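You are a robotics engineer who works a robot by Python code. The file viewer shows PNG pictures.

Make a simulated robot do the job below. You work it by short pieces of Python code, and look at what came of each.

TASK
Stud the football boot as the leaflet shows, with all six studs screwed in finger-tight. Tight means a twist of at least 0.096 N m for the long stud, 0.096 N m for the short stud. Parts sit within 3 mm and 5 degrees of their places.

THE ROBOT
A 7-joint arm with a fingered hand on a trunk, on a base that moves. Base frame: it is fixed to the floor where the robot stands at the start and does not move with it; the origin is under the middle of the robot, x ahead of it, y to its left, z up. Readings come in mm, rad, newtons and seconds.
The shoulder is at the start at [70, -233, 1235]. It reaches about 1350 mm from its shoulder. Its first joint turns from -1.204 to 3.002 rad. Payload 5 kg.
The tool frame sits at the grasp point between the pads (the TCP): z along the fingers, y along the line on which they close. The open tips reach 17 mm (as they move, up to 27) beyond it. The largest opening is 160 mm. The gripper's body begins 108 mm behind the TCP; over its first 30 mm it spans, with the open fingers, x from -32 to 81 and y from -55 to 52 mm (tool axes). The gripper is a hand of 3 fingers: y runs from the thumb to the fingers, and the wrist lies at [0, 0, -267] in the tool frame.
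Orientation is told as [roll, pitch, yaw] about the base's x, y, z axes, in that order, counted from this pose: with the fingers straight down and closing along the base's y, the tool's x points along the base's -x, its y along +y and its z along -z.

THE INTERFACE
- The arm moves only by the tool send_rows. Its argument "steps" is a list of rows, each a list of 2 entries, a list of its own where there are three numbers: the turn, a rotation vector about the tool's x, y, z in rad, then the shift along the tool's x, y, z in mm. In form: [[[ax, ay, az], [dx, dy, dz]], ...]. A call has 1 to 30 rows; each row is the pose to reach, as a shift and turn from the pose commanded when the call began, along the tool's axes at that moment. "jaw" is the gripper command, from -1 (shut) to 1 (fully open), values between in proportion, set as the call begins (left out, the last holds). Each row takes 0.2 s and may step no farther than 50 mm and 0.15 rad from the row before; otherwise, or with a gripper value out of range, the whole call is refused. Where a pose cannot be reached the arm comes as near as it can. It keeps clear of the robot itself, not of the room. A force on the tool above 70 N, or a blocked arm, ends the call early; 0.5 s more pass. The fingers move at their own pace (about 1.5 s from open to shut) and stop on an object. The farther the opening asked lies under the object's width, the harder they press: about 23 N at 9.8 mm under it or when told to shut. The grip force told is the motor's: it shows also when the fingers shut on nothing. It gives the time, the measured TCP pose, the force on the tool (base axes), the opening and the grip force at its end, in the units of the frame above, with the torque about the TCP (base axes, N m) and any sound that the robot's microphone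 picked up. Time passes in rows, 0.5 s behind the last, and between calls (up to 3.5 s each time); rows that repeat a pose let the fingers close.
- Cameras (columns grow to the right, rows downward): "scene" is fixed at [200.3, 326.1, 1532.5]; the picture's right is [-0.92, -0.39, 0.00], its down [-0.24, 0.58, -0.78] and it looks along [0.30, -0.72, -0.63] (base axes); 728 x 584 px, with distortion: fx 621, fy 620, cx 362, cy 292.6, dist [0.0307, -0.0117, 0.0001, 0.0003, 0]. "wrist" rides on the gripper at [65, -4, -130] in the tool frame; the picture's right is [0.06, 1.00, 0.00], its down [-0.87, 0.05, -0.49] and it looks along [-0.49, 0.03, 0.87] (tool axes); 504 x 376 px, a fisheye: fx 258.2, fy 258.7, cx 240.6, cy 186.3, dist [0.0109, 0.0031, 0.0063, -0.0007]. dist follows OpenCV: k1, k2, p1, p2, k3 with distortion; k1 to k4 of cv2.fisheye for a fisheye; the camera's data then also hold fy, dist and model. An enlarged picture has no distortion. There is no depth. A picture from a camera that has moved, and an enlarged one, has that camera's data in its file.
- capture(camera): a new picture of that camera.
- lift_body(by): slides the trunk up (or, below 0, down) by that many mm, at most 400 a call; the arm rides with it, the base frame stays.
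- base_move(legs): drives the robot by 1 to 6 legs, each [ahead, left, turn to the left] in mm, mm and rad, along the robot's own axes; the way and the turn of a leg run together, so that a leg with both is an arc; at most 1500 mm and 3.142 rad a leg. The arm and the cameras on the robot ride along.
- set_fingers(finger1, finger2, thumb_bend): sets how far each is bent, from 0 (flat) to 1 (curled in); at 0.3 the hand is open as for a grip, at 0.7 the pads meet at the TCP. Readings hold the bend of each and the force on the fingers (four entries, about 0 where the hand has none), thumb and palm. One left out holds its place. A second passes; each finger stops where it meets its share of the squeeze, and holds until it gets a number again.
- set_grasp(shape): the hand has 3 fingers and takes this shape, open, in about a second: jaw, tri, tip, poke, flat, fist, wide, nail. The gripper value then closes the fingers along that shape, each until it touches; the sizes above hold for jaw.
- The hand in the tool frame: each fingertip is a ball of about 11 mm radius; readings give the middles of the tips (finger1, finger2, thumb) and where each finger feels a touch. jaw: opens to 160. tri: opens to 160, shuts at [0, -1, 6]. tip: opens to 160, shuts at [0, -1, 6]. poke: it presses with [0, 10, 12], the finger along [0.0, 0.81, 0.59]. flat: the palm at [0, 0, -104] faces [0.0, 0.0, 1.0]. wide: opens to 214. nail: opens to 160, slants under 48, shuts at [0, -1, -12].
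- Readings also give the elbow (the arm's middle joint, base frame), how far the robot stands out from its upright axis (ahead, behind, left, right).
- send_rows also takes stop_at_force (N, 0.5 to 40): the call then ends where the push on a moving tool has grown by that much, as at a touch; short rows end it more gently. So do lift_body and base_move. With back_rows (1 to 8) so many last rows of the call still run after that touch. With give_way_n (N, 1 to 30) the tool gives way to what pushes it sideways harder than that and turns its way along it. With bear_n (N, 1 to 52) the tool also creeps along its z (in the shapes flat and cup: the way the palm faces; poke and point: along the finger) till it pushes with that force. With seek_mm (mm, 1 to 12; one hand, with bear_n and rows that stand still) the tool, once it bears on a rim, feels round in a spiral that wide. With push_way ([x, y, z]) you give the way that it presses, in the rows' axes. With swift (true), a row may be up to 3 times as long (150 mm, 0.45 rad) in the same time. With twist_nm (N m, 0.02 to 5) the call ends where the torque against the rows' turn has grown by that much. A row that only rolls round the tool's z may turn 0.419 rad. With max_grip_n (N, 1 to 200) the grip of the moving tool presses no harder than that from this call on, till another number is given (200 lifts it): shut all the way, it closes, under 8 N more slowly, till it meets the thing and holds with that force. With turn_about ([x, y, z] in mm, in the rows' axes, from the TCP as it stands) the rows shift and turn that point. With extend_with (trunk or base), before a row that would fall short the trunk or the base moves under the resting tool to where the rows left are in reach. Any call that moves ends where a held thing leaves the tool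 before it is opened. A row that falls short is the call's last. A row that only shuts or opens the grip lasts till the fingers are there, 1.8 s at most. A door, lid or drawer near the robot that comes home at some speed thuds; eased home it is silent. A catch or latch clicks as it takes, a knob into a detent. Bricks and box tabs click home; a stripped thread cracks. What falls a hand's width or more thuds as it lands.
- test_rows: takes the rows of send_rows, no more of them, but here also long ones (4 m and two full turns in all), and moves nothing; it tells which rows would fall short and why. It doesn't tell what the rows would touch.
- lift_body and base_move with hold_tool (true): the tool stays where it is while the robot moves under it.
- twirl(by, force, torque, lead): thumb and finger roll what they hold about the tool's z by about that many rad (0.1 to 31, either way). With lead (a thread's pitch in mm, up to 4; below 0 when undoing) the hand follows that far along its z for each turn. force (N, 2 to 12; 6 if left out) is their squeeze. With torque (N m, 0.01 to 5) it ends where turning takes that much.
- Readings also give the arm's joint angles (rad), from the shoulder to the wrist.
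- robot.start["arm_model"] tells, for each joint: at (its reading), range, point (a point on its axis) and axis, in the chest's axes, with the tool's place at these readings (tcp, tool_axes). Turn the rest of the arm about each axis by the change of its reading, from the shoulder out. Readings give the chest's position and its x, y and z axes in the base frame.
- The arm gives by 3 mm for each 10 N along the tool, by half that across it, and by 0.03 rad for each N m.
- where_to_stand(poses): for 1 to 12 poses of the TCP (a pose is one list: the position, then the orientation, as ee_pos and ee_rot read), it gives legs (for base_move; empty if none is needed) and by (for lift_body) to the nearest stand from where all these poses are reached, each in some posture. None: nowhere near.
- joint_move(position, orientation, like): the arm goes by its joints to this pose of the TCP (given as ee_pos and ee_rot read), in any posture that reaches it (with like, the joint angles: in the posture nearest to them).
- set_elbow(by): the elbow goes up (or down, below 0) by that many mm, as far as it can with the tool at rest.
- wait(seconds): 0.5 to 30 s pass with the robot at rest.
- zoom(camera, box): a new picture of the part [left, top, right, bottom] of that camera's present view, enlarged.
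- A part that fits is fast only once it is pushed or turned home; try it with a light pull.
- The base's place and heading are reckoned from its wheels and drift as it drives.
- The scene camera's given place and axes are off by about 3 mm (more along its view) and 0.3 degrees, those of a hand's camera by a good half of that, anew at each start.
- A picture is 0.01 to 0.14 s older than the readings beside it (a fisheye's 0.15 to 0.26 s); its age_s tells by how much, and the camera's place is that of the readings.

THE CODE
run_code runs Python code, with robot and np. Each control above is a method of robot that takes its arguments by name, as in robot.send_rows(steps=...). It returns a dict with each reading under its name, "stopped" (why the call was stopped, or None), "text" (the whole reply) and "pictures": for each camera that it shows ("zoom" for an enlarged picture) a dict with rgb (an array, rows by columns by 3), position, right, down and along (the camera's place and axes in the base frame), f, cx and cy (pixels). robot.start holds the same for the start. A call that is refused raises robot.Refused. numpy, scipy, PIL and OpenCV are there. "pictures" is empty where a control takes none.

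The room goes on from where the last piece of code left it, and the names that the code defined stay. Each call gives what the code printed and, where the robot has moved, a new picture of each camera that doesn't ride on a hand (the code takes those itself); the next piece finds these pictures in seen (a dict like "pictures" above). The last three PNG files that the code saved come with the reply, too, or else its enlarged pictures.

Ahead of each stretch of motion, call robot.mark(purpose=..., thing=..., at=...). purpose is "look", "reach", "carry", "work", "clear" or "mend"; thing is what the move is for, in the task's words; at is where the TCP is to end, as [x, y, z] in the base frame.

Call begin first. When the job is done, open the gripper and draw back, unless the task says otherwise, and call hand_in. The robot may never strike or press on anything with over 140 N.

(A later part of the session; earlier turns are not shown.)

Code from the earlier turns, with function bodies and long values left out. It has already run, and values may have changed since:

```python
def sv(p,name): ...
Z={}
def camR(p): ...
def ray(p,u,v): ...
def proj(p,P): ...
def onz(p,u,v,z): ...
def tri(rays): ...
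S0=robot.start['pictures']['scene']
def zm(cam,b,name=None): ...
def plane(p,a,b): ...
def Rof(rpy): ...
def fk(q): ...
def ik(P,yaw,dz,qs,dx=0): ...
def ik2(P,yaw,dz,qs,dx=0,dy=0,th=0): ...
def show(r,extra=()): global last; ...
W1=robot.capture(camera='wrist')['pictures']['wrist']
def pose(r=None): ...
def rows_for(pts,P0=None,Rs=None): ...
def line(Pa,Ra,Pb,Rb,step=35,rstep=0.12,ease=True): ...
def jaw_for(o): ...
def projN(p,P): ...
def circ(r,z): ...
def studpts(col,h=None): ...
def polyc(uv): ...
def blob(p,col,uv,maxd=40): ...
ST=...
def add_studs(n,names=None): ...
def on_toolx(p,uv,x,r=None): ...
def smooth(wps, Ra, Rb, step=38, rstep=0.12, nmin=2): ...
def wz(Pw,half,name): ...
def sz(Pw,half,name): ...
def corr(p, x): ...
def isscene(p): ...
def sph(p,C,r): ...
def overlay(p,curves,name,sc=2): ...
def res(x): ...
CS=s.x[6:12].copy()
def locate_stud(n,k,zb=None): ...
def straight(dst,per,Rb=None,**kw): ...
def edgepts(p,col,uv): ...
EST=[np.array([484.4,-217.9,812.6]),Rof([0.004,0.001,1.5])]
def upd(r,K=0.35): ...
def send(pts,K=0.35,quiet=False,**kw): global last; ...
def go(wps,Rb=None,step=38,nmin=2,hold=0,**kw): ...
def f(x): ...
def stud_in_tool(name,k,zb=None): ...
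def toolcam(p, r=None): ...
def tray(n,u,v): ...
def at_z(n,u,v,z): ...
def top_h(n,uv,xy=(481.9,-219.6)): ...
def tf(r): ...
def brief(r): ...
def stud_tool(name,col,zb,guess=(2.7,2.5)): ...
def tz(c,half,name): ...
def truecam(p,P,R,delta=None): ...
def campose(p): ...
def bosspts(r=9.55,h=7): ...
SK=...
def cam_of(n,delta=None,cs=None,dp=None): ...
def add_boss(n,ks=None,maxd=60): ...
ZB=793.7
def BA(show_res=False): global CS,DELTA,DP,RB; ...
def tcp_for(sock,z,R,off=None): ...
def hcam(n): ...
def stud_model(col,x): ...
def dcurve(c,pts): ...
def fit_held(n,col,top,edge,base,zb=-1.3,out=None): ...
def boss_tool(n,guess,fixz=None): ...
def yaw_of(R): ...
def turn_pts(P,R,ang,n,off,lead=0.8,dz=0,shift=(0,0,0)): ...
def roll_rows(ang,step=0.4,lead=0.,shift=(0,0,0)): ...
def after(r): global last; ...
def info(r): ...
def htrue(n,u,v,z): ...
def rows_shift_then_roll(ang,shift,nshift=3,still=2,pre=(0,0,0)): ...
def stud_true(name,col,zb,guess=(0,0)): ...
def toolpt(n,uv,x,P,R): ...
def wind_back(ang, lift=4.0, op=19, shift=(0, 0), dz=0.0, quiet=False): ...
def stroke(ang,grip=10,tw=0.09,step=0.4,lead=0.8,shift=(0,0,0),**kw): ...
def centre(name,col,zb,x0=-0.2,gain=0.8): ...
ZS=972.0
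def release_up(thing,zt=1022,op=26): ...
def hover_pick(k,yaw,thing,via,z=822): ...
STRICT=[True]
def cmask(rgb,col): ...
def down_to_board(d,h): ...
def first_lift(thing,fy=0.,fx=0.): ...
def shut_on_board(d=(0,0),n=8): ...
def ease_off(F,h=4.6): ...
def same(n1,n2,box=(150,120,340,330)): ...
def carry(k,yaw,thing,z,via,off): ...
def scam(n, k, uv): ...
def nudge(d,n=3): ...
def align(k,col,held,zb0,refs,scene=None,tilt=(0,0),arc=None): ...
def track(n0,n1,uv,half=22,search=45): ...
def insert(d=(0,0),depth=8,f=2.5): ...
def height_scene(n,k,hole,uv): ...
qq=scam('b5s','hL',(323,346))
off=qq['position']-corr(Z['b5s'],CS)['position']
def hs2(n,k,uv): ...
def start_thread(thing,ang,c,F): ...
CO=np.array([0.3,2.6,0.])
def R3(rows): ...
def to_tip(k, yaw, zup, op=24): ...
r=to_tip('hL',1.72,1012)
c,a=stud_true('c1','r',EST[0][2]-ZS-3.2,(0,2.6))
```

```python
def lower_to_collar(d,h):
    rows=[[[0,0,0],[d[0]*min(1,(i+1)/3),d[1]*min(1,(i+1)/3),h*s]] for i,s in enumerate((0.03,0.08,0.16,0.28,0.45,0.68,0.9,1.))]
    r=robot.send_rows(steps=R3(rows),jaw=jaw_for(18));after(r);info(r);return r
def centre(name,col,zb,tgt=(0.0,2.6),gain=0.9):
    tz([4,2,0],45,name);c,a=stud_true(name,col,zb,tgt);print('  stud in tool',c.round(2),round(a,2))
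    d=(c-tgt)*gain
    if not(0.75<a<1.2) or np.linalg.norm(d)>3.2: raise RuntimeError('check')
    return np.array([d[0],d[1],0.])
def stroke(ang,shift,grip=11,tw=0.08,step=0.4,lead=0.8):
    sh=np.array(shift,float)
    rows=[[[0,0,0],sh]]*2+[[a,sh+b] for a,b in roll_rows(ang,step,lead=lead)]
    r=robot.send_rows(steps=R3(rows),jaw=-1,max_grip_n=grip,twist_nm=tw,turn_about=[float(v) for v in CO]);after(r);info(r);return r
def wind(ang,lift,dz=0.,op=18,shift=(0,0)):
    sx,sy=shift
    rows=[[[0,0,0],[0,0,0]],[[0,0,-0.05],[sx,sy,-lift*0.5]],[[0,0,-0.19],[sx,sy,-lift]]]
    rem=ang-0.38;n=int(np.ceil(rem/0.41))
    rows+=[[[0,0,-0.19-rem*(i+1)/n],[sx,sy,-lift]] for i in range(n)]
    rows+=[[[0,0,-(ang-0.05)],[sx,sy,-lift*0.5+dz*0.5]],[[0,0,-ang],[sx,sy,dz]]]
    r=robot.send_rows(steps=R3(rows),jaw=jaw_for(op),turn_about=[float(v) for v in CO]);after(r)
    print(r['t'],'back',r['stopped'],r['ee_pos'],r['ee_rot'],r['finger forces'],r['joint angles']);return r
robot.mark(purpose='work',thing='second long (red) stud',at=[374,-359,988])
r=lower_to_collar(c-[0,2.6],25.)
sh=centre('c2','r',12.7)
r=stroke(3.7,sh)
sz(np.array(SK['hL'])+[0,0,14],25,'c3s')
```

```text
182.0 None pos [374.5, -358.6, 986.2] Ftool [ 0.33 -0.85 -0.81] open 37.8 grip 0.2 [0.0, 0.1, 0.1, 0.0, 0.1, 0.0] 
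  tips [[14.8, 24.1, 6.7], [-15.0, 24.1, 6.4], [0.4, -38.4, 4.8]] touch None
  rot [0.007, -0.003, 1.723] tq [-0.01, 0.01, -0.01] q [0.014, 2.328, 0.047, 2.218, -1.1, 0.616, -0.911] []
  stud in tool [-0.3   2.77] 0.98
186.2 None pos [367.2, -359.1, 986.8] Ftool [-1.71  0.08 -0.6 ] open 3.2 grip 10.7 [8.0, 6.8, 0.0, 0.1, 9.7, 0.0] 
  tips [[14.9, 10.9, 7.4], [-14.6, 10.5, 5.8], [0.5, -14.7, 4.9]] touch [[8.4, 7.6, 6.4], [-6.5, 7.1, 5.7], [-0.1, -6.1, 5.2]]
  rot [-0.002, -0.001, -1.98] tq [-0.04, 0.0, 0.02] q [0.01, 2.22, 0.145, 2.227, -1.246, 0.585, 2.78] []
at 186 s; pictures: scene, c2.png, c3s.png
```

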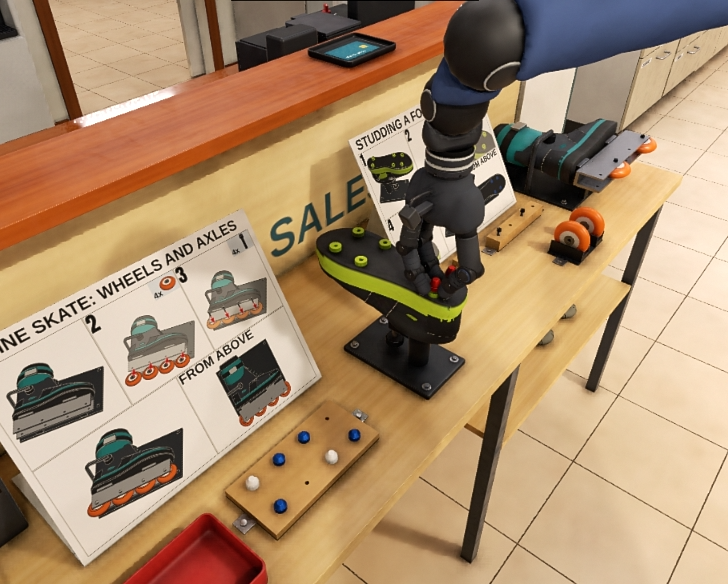

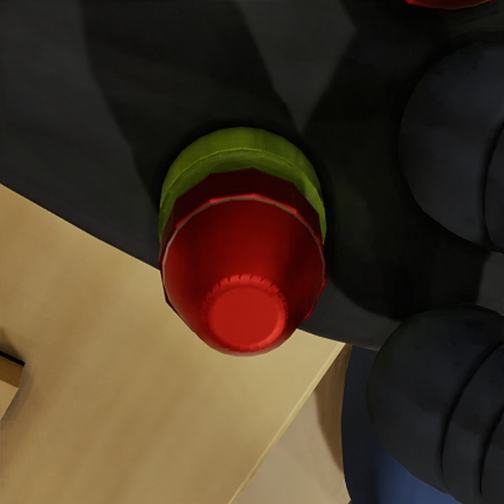

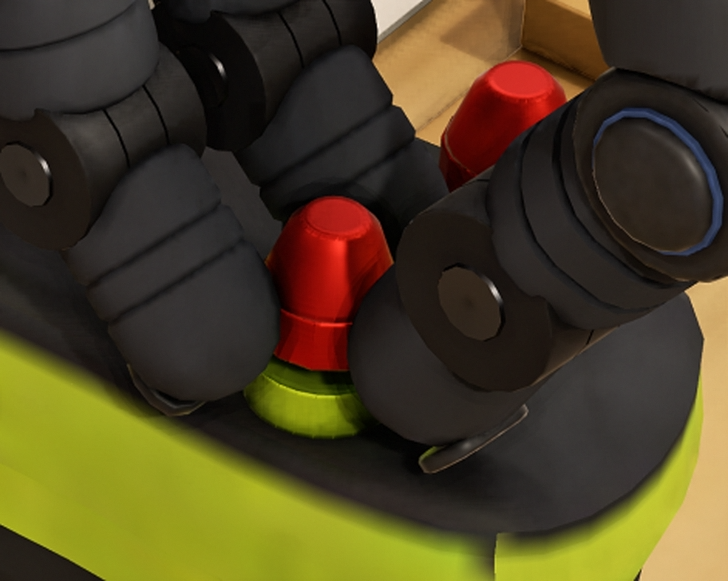

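```python
def cycle(col,gap,ang,lift,tag,grip=11,tw=0.08,step=0.4,back=None):
    r=wind(back or ang,lift,dz=-0.8*ang/6.283*0.8)
    if r['stopped']: raise RuntimeError(r['stopped'])
    sh=centre(tag,col,ZT[0]-ZS-gap)
    if max(r['finger forces'])>0.5: sh[2]=-1.2
    return stroke(ang,sh,grip=grip,tw=tw,step=step)
ZT=[986.6];gap=2.9
for i in range(3):
    r=cycle('r',gap,3.7,14,'c%d'%(4+i));gap-=0.46
    if r['stopped'] or np.linalg.norm(tf(r))>6.5 or min(r['fingertips'][0][1],r['fingertips'][1][1])<7: break
sz(np.array(SK['hL'])+[0,0,14],25,'c7s')
```

```text
190.2 back None [374.8, -357.0, 986.2] [0.004, 0.001, 1.724] [0.0, 0.1, 0.0, 0.0, 0.1, 0.0] [0.012, 2.33, 0.047, 2.224, -1.094, 0.611, -0.902]
  stud in tool [0.81 2.99] 0.96
193.7 None pos [368.3, -360.8, 985.5] Ftool [ 0.21 -6.3   0.31] open 5.8 grip 10.8 [6.9, 3.4, 0.0, 0.1, 12.5, 0.0] 
  tips [[15.4, 13.1, 5.4], [-14.4, 10.2, 4.4], [0.4, -15.3, 5.5]] touch [[9.5, 8.4, 6.1], [-7.0, 7.7, 5.7], [0.3, -4.5, 4.6]]
  rot [-0.001, -0.003, -1.98] tq [0.02, 0.04, 0.06] q [0.012, 2.213, 0.147, 2.227, -1.255, 0.583, 2.779] []
198.7 back None [375.3, -360.1, 986.8] [0.004, -0.002, 1.727] [0.0, 0.0, 0.1, 0.0, 0.0, 0.1] [0.017, 2.36, 0.019, 2.222, -1.052, 0.623, -0.906]
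  stud in tool [-0.39  3.48] 0.95
202.2 None pos [369.1, -358.9, 987.4] Ftool [-2.21 -0.57  0.51] open 5.2 grip 10.7 [7.0, 7.2, 0.0, 0.1, 9.1, 0.0] 
  tips [[15.1, 10.9, 6.0], [-15.8, 9.9, 4.9], [-0.3, -15.3, 3.7]] touch [[8.6, 6.9, 6.2], [-7.4, 6.0, 4.8], [0.9, -6.3, 4.4]]
  rot [-0.008, -0.002, -1.979] tq [0.03, -0.01, 0.01] q [0.014, 2.241, 0.122, 2.224, -1.222, 0.595, 2.779] []
206.3 back None [373.4, -359.0, 987.0] [0.002, -0.002, 1.724] [0.1, 0.0, 0.0, 0.0, 0.1, 0.0] [0.024, 2.367, 0.005, 2.225, -1.04, 0.621, -0.902]
  stud in tool [-1.12  1.72] 0.95
209.3 None pos [367.1, -359.4, 984.4] Ftool [-2.43 -1.34  0.22] open 4.0 grip 10.9 [6.0, 6.3, 0.0, 0.0, 9.3, 0.0] 
  tips [[14.7, 11.3, 6.9], [-14.4, 10.2, 6.2], [-0.2, -16.1, 5.4]] touch [[6.9, 6.9, 6.2], [-7.7, 5.7, 5.7], [-0.2, -5.6, 4.2]]
  rot [-0.003, -0.005, -1.979] tq [-0.02, 0.01, 0.01] q [0.016, 2.251, 0.113, 2.229, -1.206, 0.593, 2.782] []
at 209 s; pictures: scene, c5.png, c6.png, c7s.png
```

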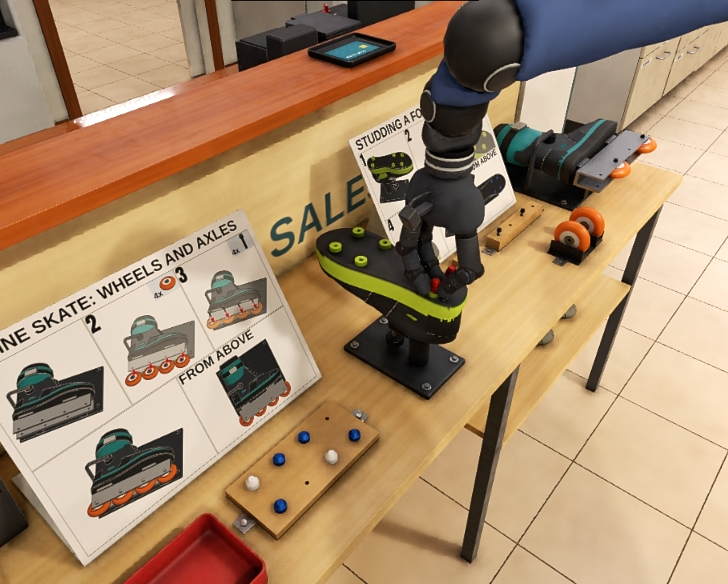

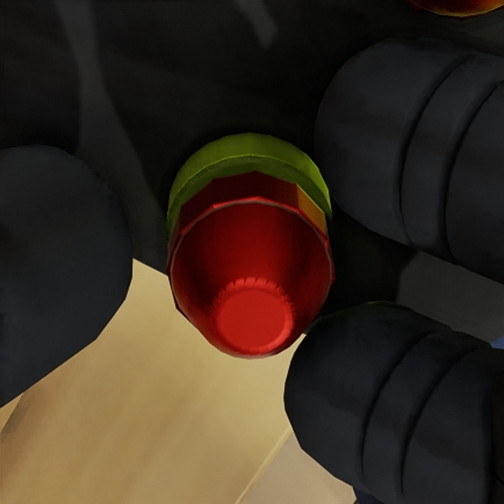

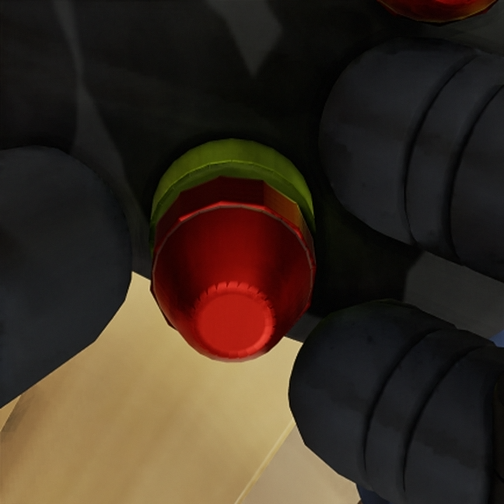

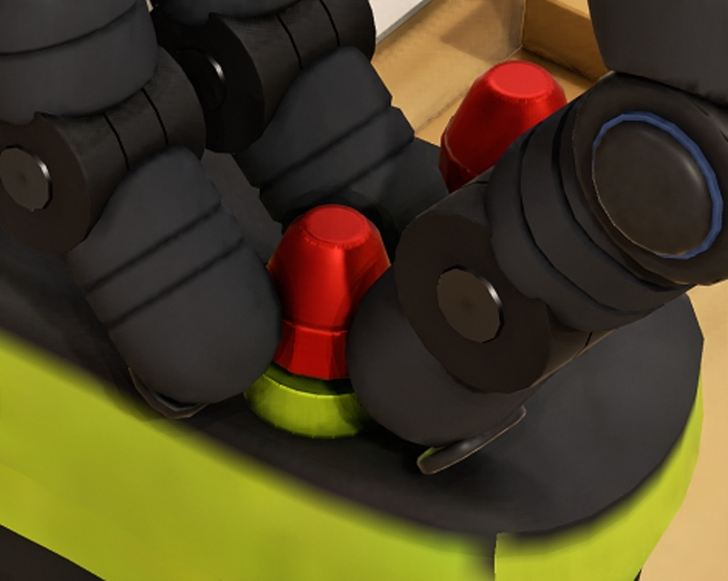

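```python
ZT=[986.2]
for i in range(2):
    r=cycle('r',gap,3.7,14,'c%d'%(8+i));gap-=0.46
    if r['stopped'] or np.linalg.norm(tf(r))>6.5 or min(r['fingertips'][0][1],r['fingertips'][1][1])<7: break
sz(np.array(SK['hL'])+[0,0,14],25,'c10s');print(gap,track('c7s','c10s',(333,225),30,15))
```

```text
213.4 back None [373.1, -357.1, 988.0] [0.0, 0.002, 1.729] [0.0, 0.0, 0.0, 0.1, 0.0, 0.0] [0.024, 2.379, 0.003, 2.227, -1.028, 0.621, -0.899]
  stud in tool [1.54 2.08] 0.94
216.5 None pos [368.2, -358.4, 986.8] Ftool [ 0.78 -3.49  0.31] open 3.2 grip 10.9 [6.6, 6.3, 0.0, 0.0, 12.1, 0.0] 
  tips [[14.7, 10.1, 5.6], [-14.5, 10.7, 5.7], [0.1, -15.2, 5.6]] touch [[7.9, 5.6, 5.4], [-7.8, 6.6, 6.3], [0.9, -6.0, 4.8]]
  rot [-0.005, -0.005, -1.979] tq [0.02, 0.02, 0.01] q [0.016, 2.26, 0.108, 2.224, -1.199, 0.599, 2.78] []
220.6 back None [375.0, -358.7, 986.8] [0.004, -0.002, 1.725] [0.0, 0.1, 0.0, 0.1, 0.0, 0.1] [0.019, 2.384, -0.002, 2.224, -1.019, 0.627, -0.897]
  stud in tool [0.36 3.54] 0.94
224.2 None pos [367.6, -358.1, 986.9] Ftool [ 3.45 -3.88 -0.28] open 3.0 grip 10.9 [7.8, 5.3, 0.1, 0.1, 12.0, 0.0] 
  tips [[14.6, 12.6, 5.0], [-14.8, 10.6, 6.3], [-0.3, -14.0, 5.0]] touch [[7.4, 7.6, 5.6], [-8.0, 6.2, 5.6], [-0.7, -5.0, 6.3]]
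  rot [-0.007, -0.002, -1.977] tq [0.03, 0.01, 0.03] q [0.021, 2.262, 0.098, 2.227, -1.19, 0.599, 2.78] []
0.6000000000000001 ((np.int64(332), np.int64(231)), 0.9953854084014893)
at 224 s; pictures: scene, c8.png, c9.png, c10s.png
```

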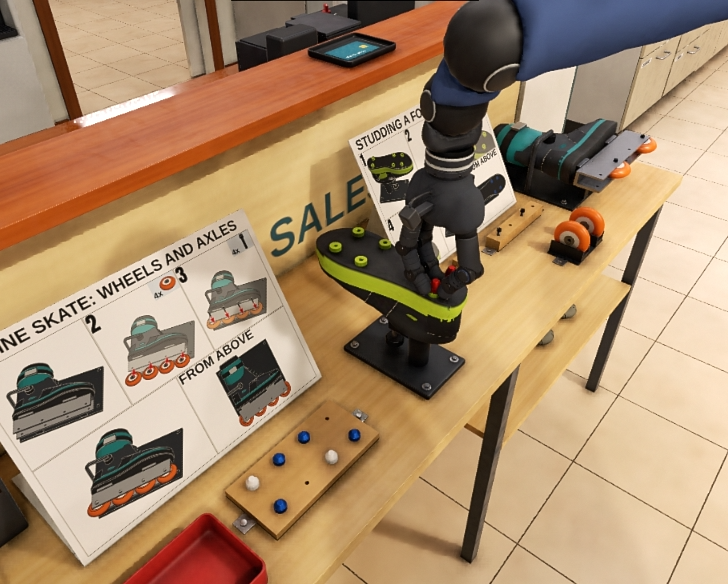

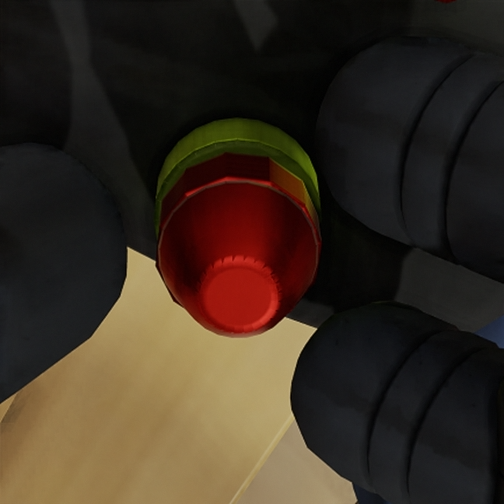

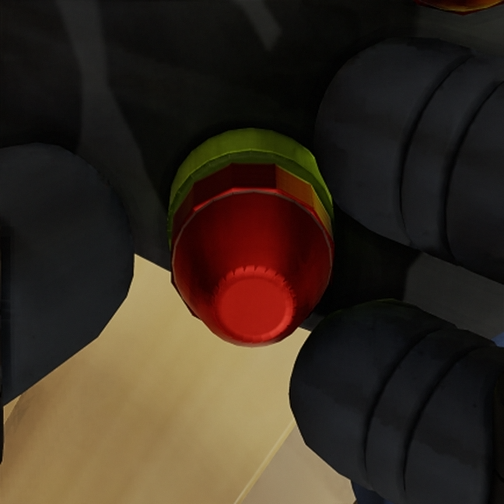

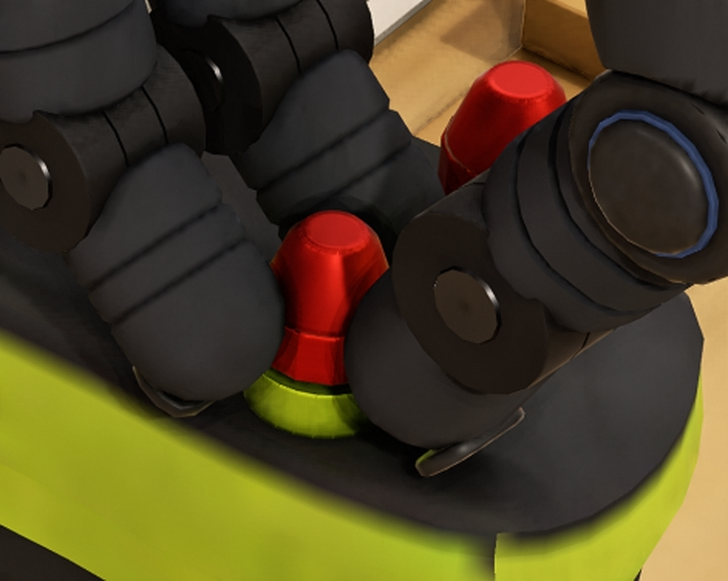

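```python
r=wind(3.7,14,dz=0.3)
sh=centre('c11','r',985.8-ZS-0.4,tgt=(0.3,2.6))
r=stroke(3.7,sh,grip=15,tw=0.09,step=0.22,lead=0.4)
sz(np.array(SK['hL'])+[0,0,14],25,'c12s');tz([4,2,0],45,'c12')
```

```text
229.2 back None [372.4, -359.4, 986.5] [0.001, 0.006, 1.724] [0.0, 0.0, 0.1, 0.0, 0.1, 0.1] [0.024, 2.388, -0.009, 2.231, -1.016, 0.621, -0.894]
  stud in tool [0.2  1.39] 0.95
233.8 stopped in row 19: the torque grew by the amount asked; the commanded pose is now the measured one pos [367.8, -359.3, 985.2] Ftool [ 2.15 -1.14 -1.3 ] open 4.7 grip 15.1 [14.7, 13.1, 0.0, 0.0, 12.0, 0.0] 
  tips [[15.1, 3.6, 4.6], [-14.5, 11.3, 5.8], [-0.1, -14.7, 4.2]] touch [[8.0, 3.9, 4.7], [-7.8, 7.1, 6.2], [0.0, -5.9, 5.4]]
  rot [-0.003, -0.002, -1.721] tq [-0.03, 0.0, -0.03] q [0.01, 2.222, 0.141, 2.225, -1.244, 0.586, 2.52] []
at 234 s; pictures: scene, c11.png, c12s.png, c12.png
```

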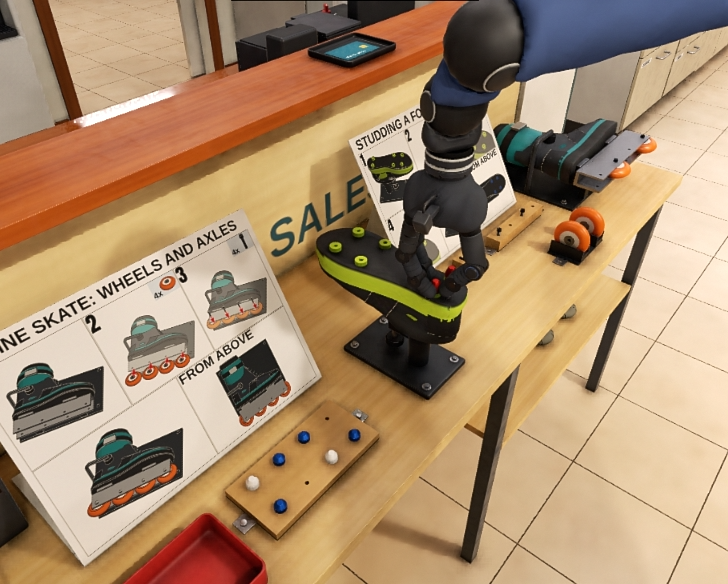

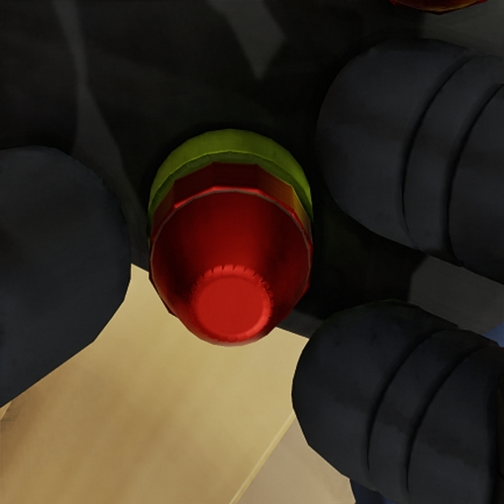

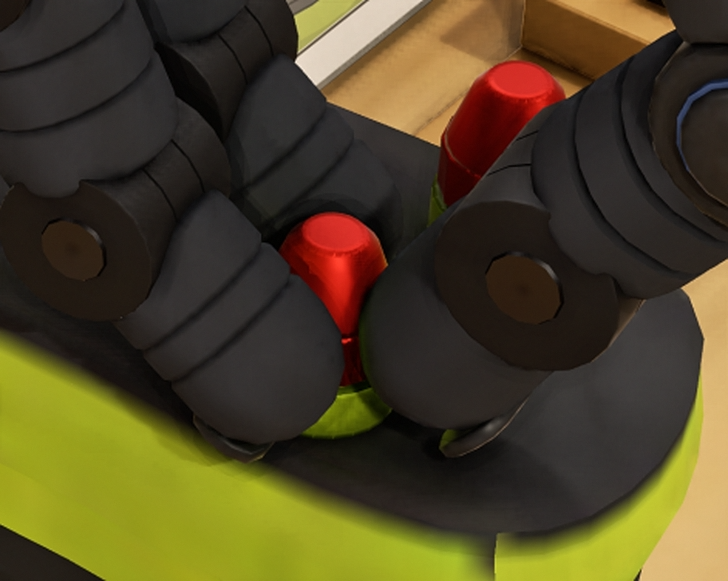

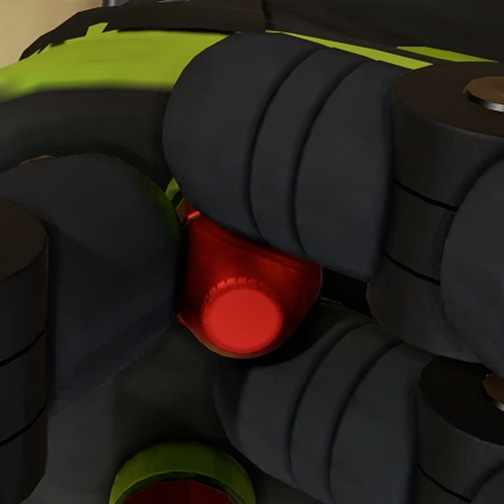

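```python
def regrip_back(ang=0.45,op=19,dz=0.):
    rows=[[[0,0,0],[0,0,0]]]+[[[0,0,-ang*s],[0,0,dz*s]] for s in (0.25,0.55,0.85,1.)]
    r=robot.send_rows(steps=R3(rows),jaw=jaw_for(op),turn_about=[float(v) for v in CO]);after(r);print(r['t'],r['ee_pos'],r['ee_rot'],r['finger forces']);return r
def tighten(col,tag,zb=13.4,tgt=(0.9,2.8),dz=0.):
    sh=centre(tag,col,zb,tgt=tgt,gain=1.1);sh[2]=dz
    rows=[[[0,0,0],sh]]*7+[[[0,0,0.035*(i+1)],sh] for i in range(12)]
    r=robot.send_rows(steps=R3(rows),jaw=-1,max_grip_n=16,twist_nm=0.125,turn_about=[0.8,3,0]);after(r);info(r);return r
def hold_more(a=0.05):
    rows=[[[0,0,a/2],[0,0,0]]]+[[[0,0,a],[0,0,0]]]*3
    r=robot.send_rows(steps=R3(rows),turn_about=[0.8,3,0]);after(r);info(r);return r
r=regrip_back()
r=tighten('r','c13')
if r['stopped']: r=hold_more()
tz([4,2,0],45,'c14')
```

```text
235.8 [368.7, -360.5, 985.6] [0.0, 0.005, -1.272] [0.0, 0.1, 0.0, 0.0, 0.0, 0.1]
  stud in tool [-0.83  2.76] 0.96
238.7 stopped in row 12: the torque grew by the amount asked; the commanded pose is now the measured one pos [367.9, -362.9, 984.3] Ftool [ 0.28 -2.59  0.21] open 3.2 grip 16.2 [17.5, 6.8, 0.0, 0.0, 16.7, 0.0] 
  tips [[14.5, 11.7, 5.3], [-14.9, 5.8, 3.6], [0.1, -13.5, 5.0]] touch [[8.9, 8.7, 6.5], [-7.5, 5.2, 5.0], [0.7, -5.7, 4.6]]
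  rot [-0.003, 0.008, -1.384] tq [0.05, 0.0, 0.12] q [0.021, 2.248, 0.099, 2.222, -1.201, 0.597, 2.18] []
239.5 None pos [367.8, -362.7, 984.2] Ftool [ 0.75 -3.48 -1.06] open 3.2 grip 16.3 [19.4, 6.9, 0.1, 0.1, 17.5, 0.0] 
  tips [[14.5, 11.7, 5.3], [-14.9, 7.2, 3.8], [0.1, -13.5, 5.0]] touch [[9.0, 8.3, 5.9], [-7.3, 4.5, 4.8], [2.7, -6.2, 4.5]]
  rot [-0.002, 0.006, -1.436] tq [0.05, 0.01, 0.19] q [0.021, 2.246, 0.101, 2.225, -1.203, 0.592, 2.232] []
at 240 s; pictures: scene, c13.png, c14.png
```

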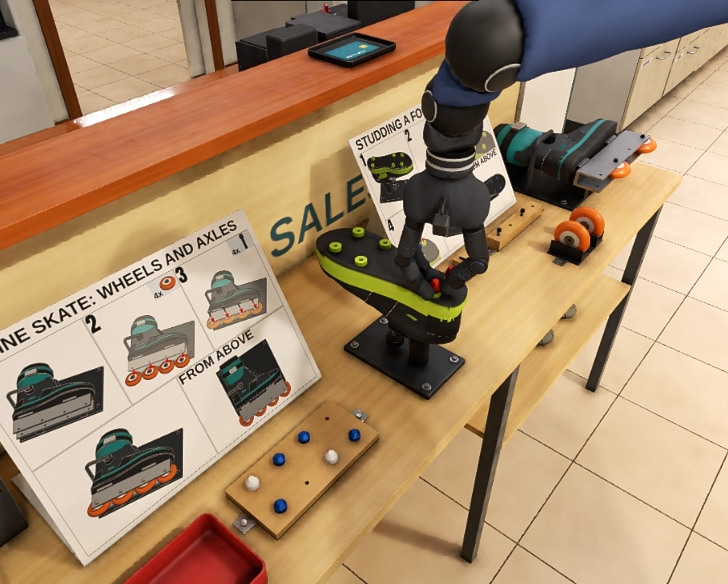

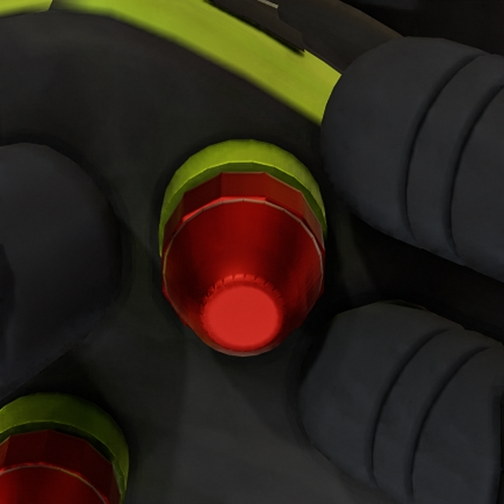

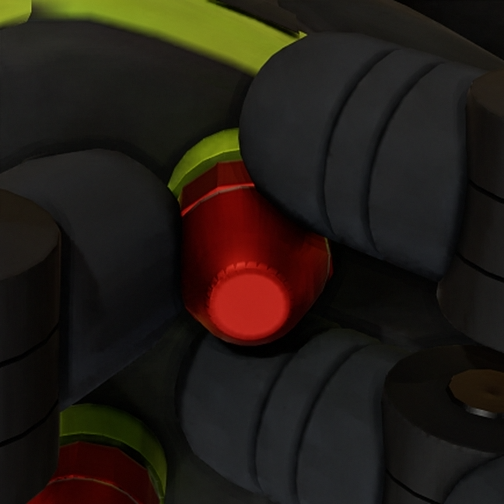

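```python
def release_up(thing,zt=1022,op=22,roll=0.):
    robot.mark(purpose='clear',thing=thing,at=[float(EST[0][0]),float(EST[0][1]),float(zt)])
    h=zt-EST[0][2]
    rows=[[[0,0,0],[0,0,0]]]+[[[0,0,roll*s],[0,0,-h*s]] for s in (0.2,0.65,1.)]
    r=robot.send_rows(steps=R3(rows),jaw=jaw_for(op));after(r);return r
r=release_up('second long (red) stud')
r=robot.set_grasp(shape='nail');after(r);print(r['ee_pos'],r['ee_rot'],r['joint angles'])
Sq=corr(S0,CS);Sq['position']=Sq['position']+off
nv=np.array([0.955,-0.296,0]);uv_=np.array([0.296,0.955,0]);tL=np.array(SK['tL']);tR=np.array(SK['tR'])
zt=782.5
for n,p in dict(wall1=(272,281),wall2=(300,264),skate=(321,378),foot=(428,268),foot2=(516,202)).items():
    Q=onz(Sq,*p,zt);print(n,Q.round(),'n',((Q-tL)@nv).round(),'u from tL',((Q-tL)@uv_).round(),'u from tR',((Q-tR)@uv_).round())
Aq=truecam(W1,*campose(W1))
for p in [(10,98),(90,118),(380,205)]:
    Q=onz(Aq,*p,zt);print('wall',Q.round(),((Q-tL)@nv).round())
zm('scene',[300,60,480,290],'cnt');sz(np.array(SK['hL'])+[-5,-20,14],25,'c15s')
sv(W1,'w1.png')
```

```text
[367.9, -360.7, 1021.2] [-0.004, 0.005, -1.44] [0.051, 2.283, 0.12, 2.194, -1.23, 0.66, 2.208]
wall1 [ 731. -494.  782.] n 199.0 u from tL -30.0 u from tR 25.0
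wall2 [ 706. -566.  782.] n 197.0 u from tL -106.0 u from tR -50.0
skate [ 531. -299.  782.] n -50.0 u from tL 97.0 u from tR 153.0
foot [ 463. -654.  782.] n -9.0 u from tL -262.0 u from tR -206.0
foot2 [ 354. -979.  782.] n -17.0 u from tL -605.0 u from tR -549.0
wall [ 630. -811.  782.] 196.0
wall [ 706. -520.  782.] 183.0
wall [919. 297. 782.] 144.0
at 242 s; pictures: scene, cnt.png, c15s.png, w1.png
```

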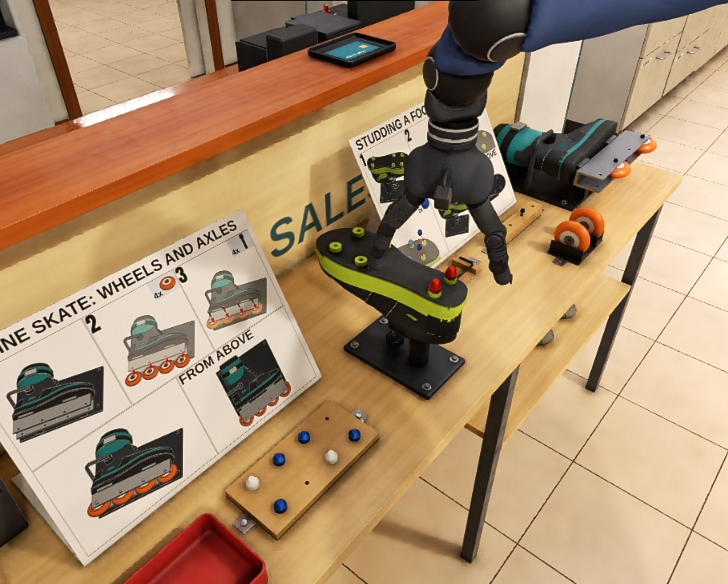

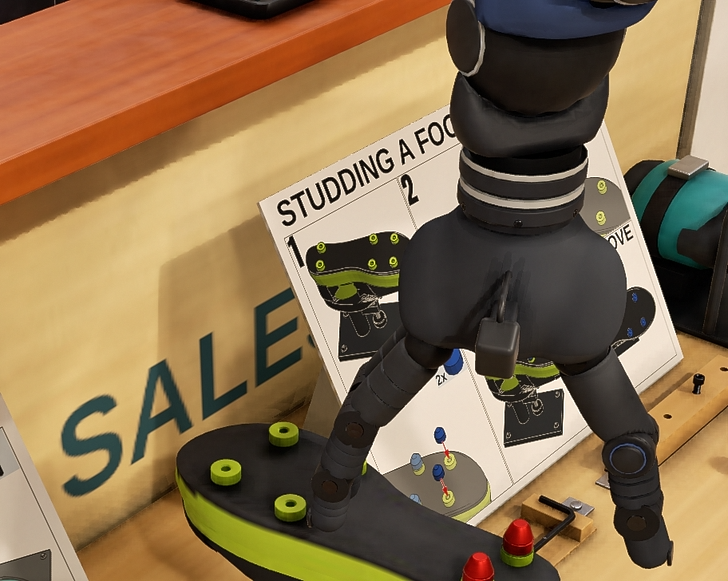

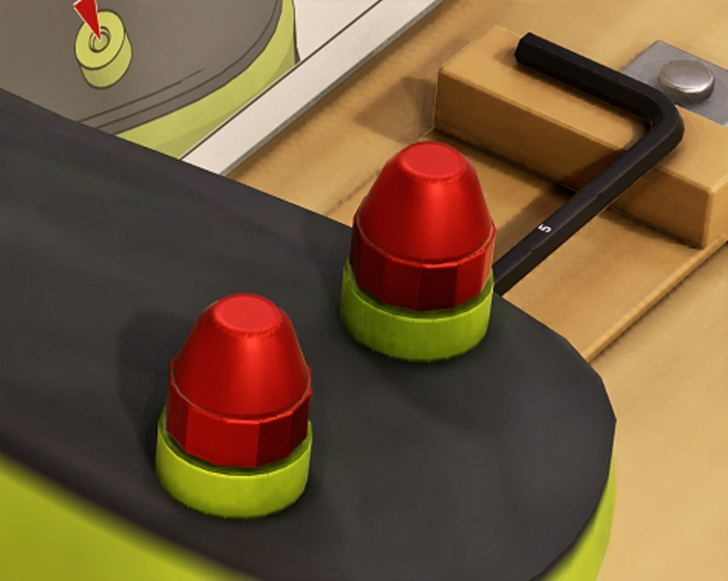

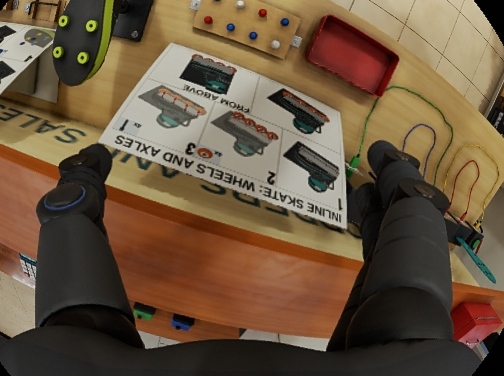

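```python
POFF=np.array([0.,3.0,0.])
def hover_pick(k,yaw,thing,via,z=818):
    Rb=Rof([0,0,yaw]);tg=tcp_for(ST[k],z,Rb,POFF)
    robot.mark(purpose='reach',thing=thing,at=[float(tg[0]),float(tg[1]),792.])
    pts=smooth([EST[0]]+via+[tg+[0,0,70],tg],EST[1],Rb,step=34,rstep=0.145)
    t=robot.test_rows(steps=rows_for(pts,*EST))['text']
    if not t.startswith('every row'): raise RuntimeError(t)
    r=send(pts+[pts[-1]],jaw=jaw_for(15),quiet=True);info(r);return r
STRICT[0]=True;CC=['b']
r=hover_pick('b3',1.27,'first short (blue) stud',[[385,-250,1020]])
tz([6,3,10],60,'d1');zb=EST[0][2]-ZB;c,a=stud_true('d1','b',zb,(0,3));print(c,a,EST[0])
q=hcam('d1');overlay(q,[projN(q,studpts('b')*[1,1,-1]+[*c,zb])],'o.png')
```

```text
247.7 None pos [433.4, -204.4, 819.1] Ftool [ 0.21  0.35 -0.7 ] open 15.5 grip 0.1 [0.0, 0.0, 0.0, 0.1, 0.1, 0.0] 
  tips [[14.6, 18.4, -11.9], [-15.5, 18.9, -12.3], [-0.2, -19.1, -13.3]] touch None
  rot [0.002, -0.003, 1.27] tq [-0.02, 0.01, -0.02] q [-0.56, 2.349, 0.435, 2.304, -0.935, 0.29, -0.049] []
[0.234 3.523] 0.8993006873492663 [ 432.905 -202.91   818.385]
at 248 s; pictures: scene, d1.png, o.png
```

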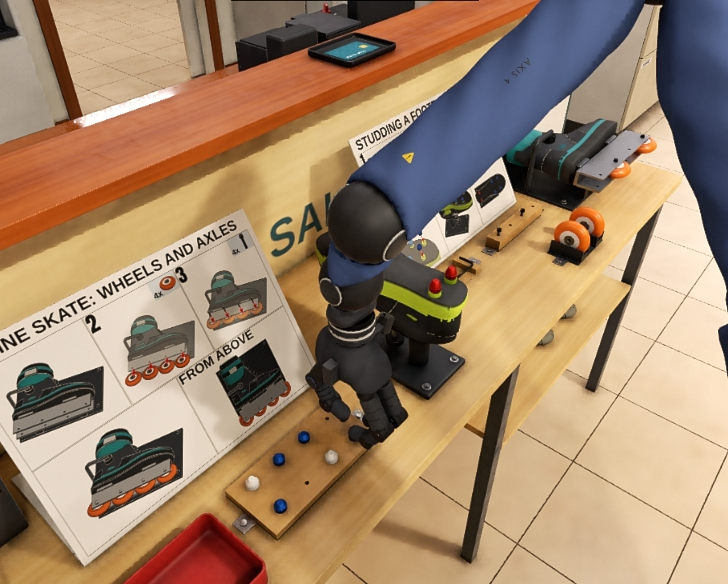

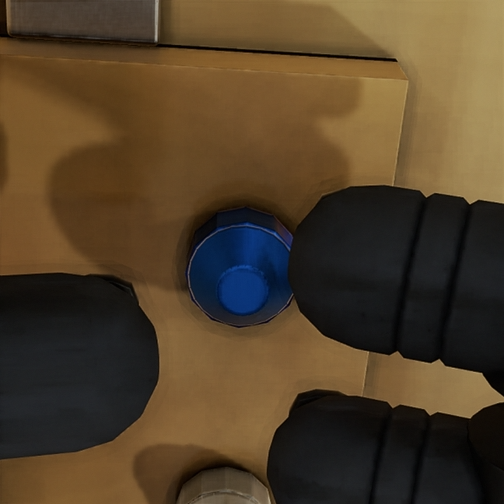

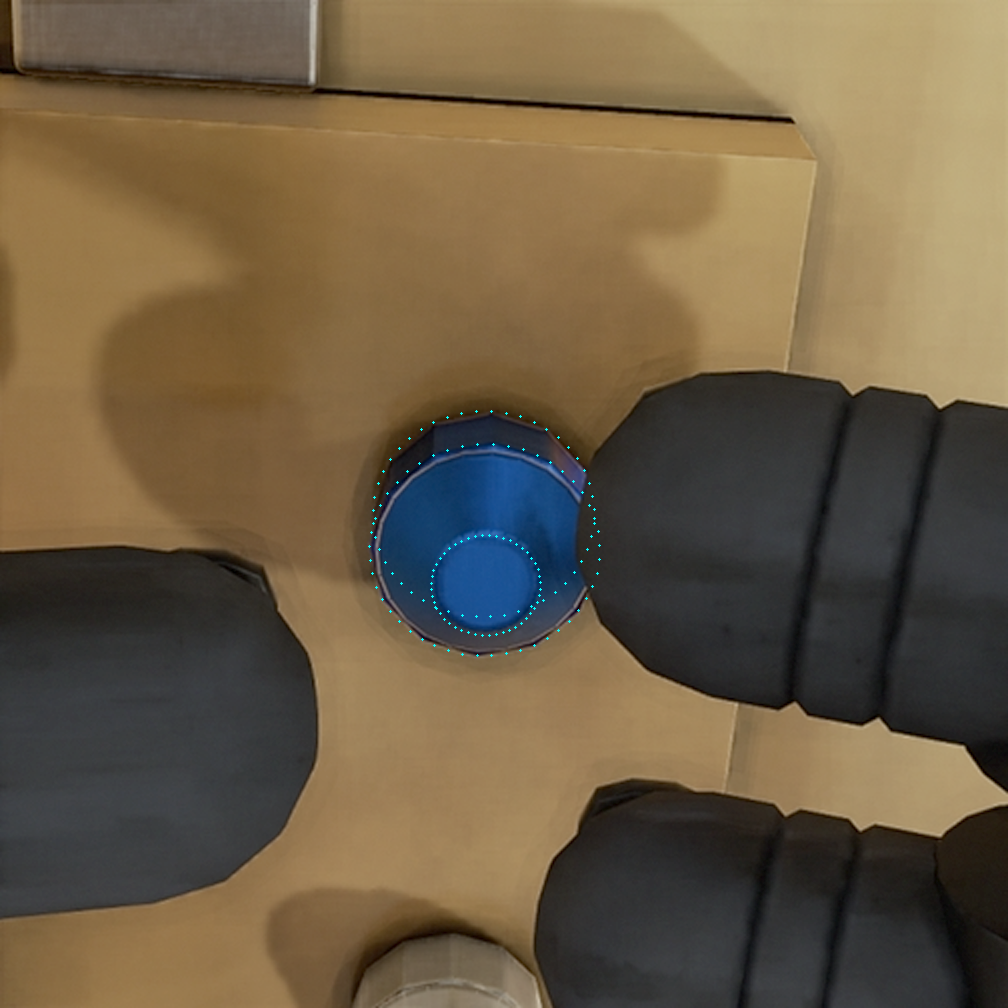

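```python
PT=np.array([0.7,3.3])
def down_to_board(d,h):
    zs=[z for z in (5,10,15,20) if z<h-7.5]+[h-5.5]+list(np.arange(h-4,h+3.5,0.9))
    rows=[[[0.,0.,0.],[float(d[0]),float(d[1]),float(z)]] for z in zs]
    r=robot.send_rows(steps=rows,stop_at_force=4);after(r);info(r);return r
r=down_to_board(c-PT,EST[0][2]-792.2)
tz([2,3,-15],50,'d2');c,a=stud_true('d2','b',-1.4,(0,3));print(c,a)
if np.linalg.norm(c-PT)<1.5 and 0.85<a<1.1 and sum(t is not None for t in r['touch'])>=2:
    r=shut_on_board(c-PT,n=7);F=tf(r);tz([2,3,-15],50,'d3')
```

```text
250.8 stopped in row 13: the force on the tool changed by as much as was asked; the commanded pose now lies on the row's line, as far along as the tool got pos [433.0, -202.7, 793.0] Ftool [ 0.22 -0.28 -1.6 ] open 15.5 grip 0.0 [0.9, 0.3, 0.0, 0.0, 0.6, 0.0] 
  tips [[14.6, 18.4, -11.9], [-15.5, 18.9, -12.3], [-0.2, -19.1, -13.3]] touch [[15.0, 18.0, -1.4], None, [-0.2, -19.2, -2.2]]
  rot [-0.001, -0.003, 1.266] tq [-0.01, 0.04, 0.0] q [-0.611, 2.353, 0.429, 2.302, -0.911, 0.241, -0.045] []
[0.857 4.146] 0.9228923876470231
252.9 None pos [432.6, -202.7, 791.8] Ftool [-0.49 -0.41 -5.18] open 7.1 grip 8.7 [5.4, 4.2, 0.0, 0.0, 7.0, 0.0] 
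  tips [[15.2, 12.9, -12.5], [-15.0, 11.8, -13.5], [0.3, -14.5, -15.8]] touch [[11.4, 9.0, -8.0], [-9.0, 9.1, -9.1], [-0.9, -4.5, -10.2]]
  rot [0.001, -0.003, 1.266] tq [0.0, 0.06, -0.01] q [-0.613, 2.353, 0.428, 2.304, -0.909, 0.239, -0.045] []
at 253 s; pictures: scene, d2.png, d3.png
```

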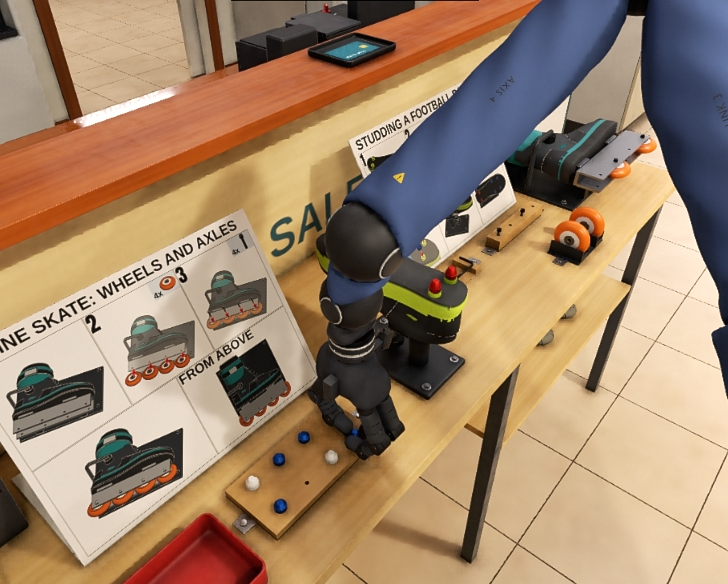

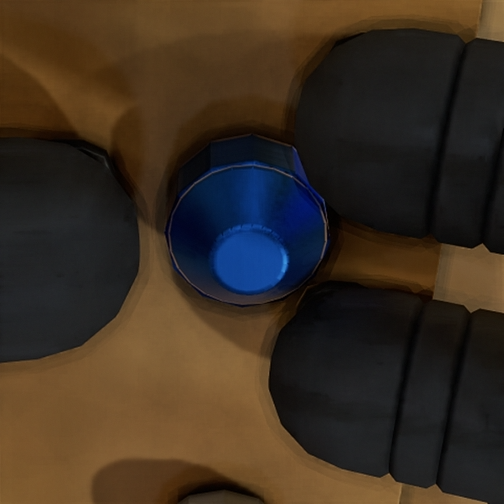

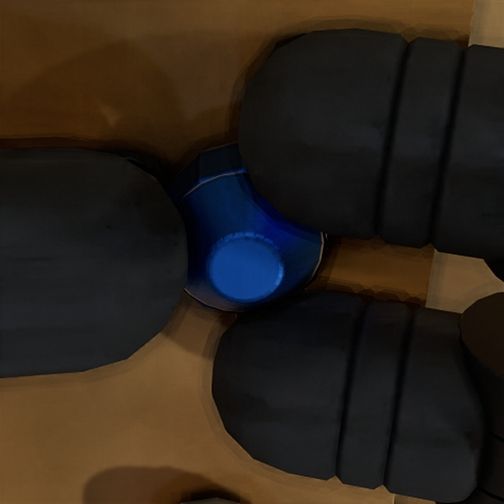

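```python
r=robot.send_rows(steps=[[[0.,0.,0.],[0.,0.,0.]]]*4,jaw=-1,max_grip_n=14,bear_n=7);after(r);info(r);tz([2,3,-15],50,'d4')
robot.mark(purpose='carry',thing='first short (blue) stud',at=[433,-203,796])
rows=[[[0,0,0],[0,0,-d]] for d in (1,2,2.8,2.8,2.8,2.8)]
r=robot.send_rows(steps=R3(rows),max_grip_n=10);after(r);info(r);tz([2,3,-15],50,'d5')
```

```text
253.9 None pos [432.7, -202.7, 791.9] Ftool [-1.02 -0.59 -6.81] open 6.7 grip 8.7 [4.7, 3.7, 0.1, 0.0, 7.7, 0.0] 
  tips [[15.2, 12.9, -12.5], [-15.0, 11.8, -13.5], [0.3, -14.5, -15.8]] touch [[10.0, 8.8, -8.4], [-8.0, 8.9, -9.2], [-1.0, -5.4, -11.5]]
  rot [-0.001, -0.003, 1.266] tq [-0.01, 0.02, 0.02] q [-0.613, 2.353, 0.428, 2.304, -0.909, 0.239, -0.045] []
255.2 None pos [432.3, -202.1, 792.6] Ftool [-0.21 -0.1  -2.87] open 5.5 grip 8.2 [4.4, 3.2, 0.1, 0.0, 6.4, 0.0] 
  tips [[15.4, 11.9, -12.5], [-15.0, 11.8, -13.5], [0.0, -14.7, -13.7]] touch [[8.8, 7.3, -9.5], [-7.7, 8.1, -9.5], [-0.7, -4.0, -10.4]]
  rot [-0.001, -0.003, 1.266] tq [-0.01, 0.02, -0.01] q [-0.611, 2.353, 0.426, 2.304, -0.911, 0.239, -0.045] []
at 255 s; pictures: scene, d4.png, d5.png
```

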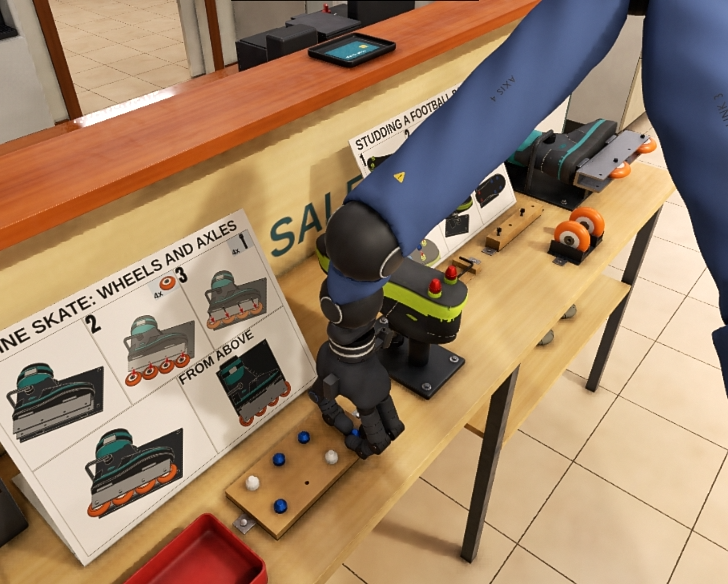

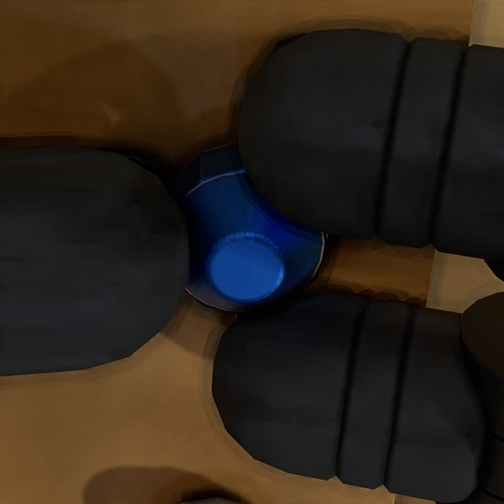

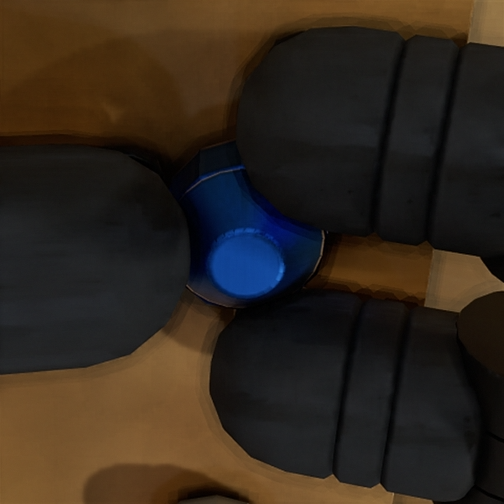

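```python
def lift(ds,sh=(0,0)):
    rows=[[[0,0,0],[sh[0],sh[1],-d]] for d in list(ds)+[ds[-1]]*2]
    r=robot.send_rows(steps=R3(rows));after(r);info(r);return r
r=lift([0.8,1.6,2.4,3.2,4.2]);tz([2,3,-15],50,'d6');print(track('d5','d6',(246,264),40,20))
```

```text
257.1 None pos [433.9, -201.5, 796.5] Ftool [ 0.12 -0.93 -2.14] open 0.2 grip 9.7 [2.3, 3.5, 0.1, 0.0, 5.3, 0.0] 
  tips [[14.5, 6.6, -13.4], [-14.8, 8.1, -13.1], [0.4, -11.7, -13.8]] touch [[8.4, 7.2, -6.7], [-7.5, 7.3, -6.1], [-1.1, -3.9, -2.6]]
  rot [-0.001, -0.003, 1.266] tq [0.01, 0.01, 0.01] q [-0.604, 2.353, 0.428, 2.302, -0.913, 0.248, -0.045] []
((np.int64(249), np.int64(250)), 0.8336343169212341)
at 257 s; pictures: scene, d6.png
```

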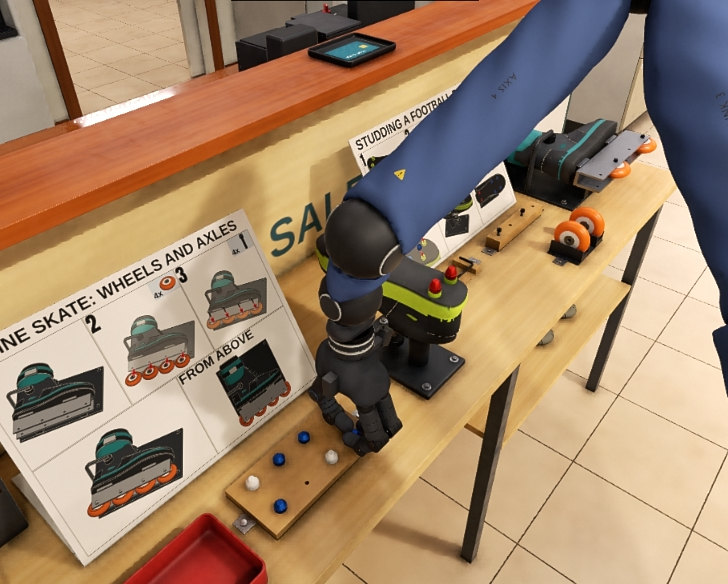

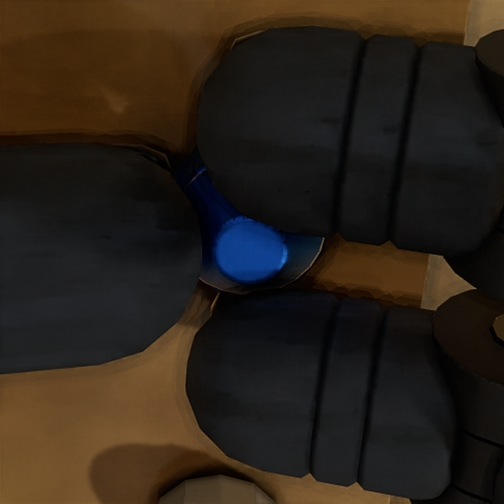

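```python
robot.mark(purpose='mend',thing='first short (blue) stud',at=[427,-208,793])
sx,sy=7.6,4.0
rows=[[[0,0,0],[0,0,0]]]*2+[[[0,0,0],[sx*0.3,sy*0.6,0]],[[0,0,0],[sx*0.7,sy,0]],[[0,0,0],[sx,sy,0.5]]]+[[[0,0,0],[sx,sy,z]] for z in np.arange(1.3,7.5,0.8)]
r=robot.send_rows(steps=R3(rows),jaw=jaw_for(18),stop_at_force=3.5);after(r);info(r)
tz([-5,0,-12],50,'d7');c,a=stud_true('d7','b',-1.3,(-7,0));print(c,a);sz([*ST['b3'],806],26,'d7s')
```

```text
260.4 stopped in row 11: the force on the tool changed by as much as was asked; the commanded pose now lies on the row's line, as far along as the tool got pos [427.7, -209.3, 792.4] Ftool [-0.16 -0.16 -0.3 ] open 18.9 grip 0.1 [0.5, 0.5, 0.0, 0.1, 0.1, 0.0] 
  tips [[15.1, 19.6, -11.7], [-14.9, 19.2, -11.6], [-0.8, -21.3, -13.8]] touch [[14.7, 20.1, -1.1], [-15.3, 19.8, -0.8], None]
  rot [0.001, -0.003, 1.266] tq [-0.02, 0.0, 0.0] q [-0.595, 2.337, 0.412, 2.314, -0.916, 0.237, -0.056] []
[-7.728  0.046] 0.8659132760441149
at 260 s; pictures: scene, d7.png, d7s.png
```

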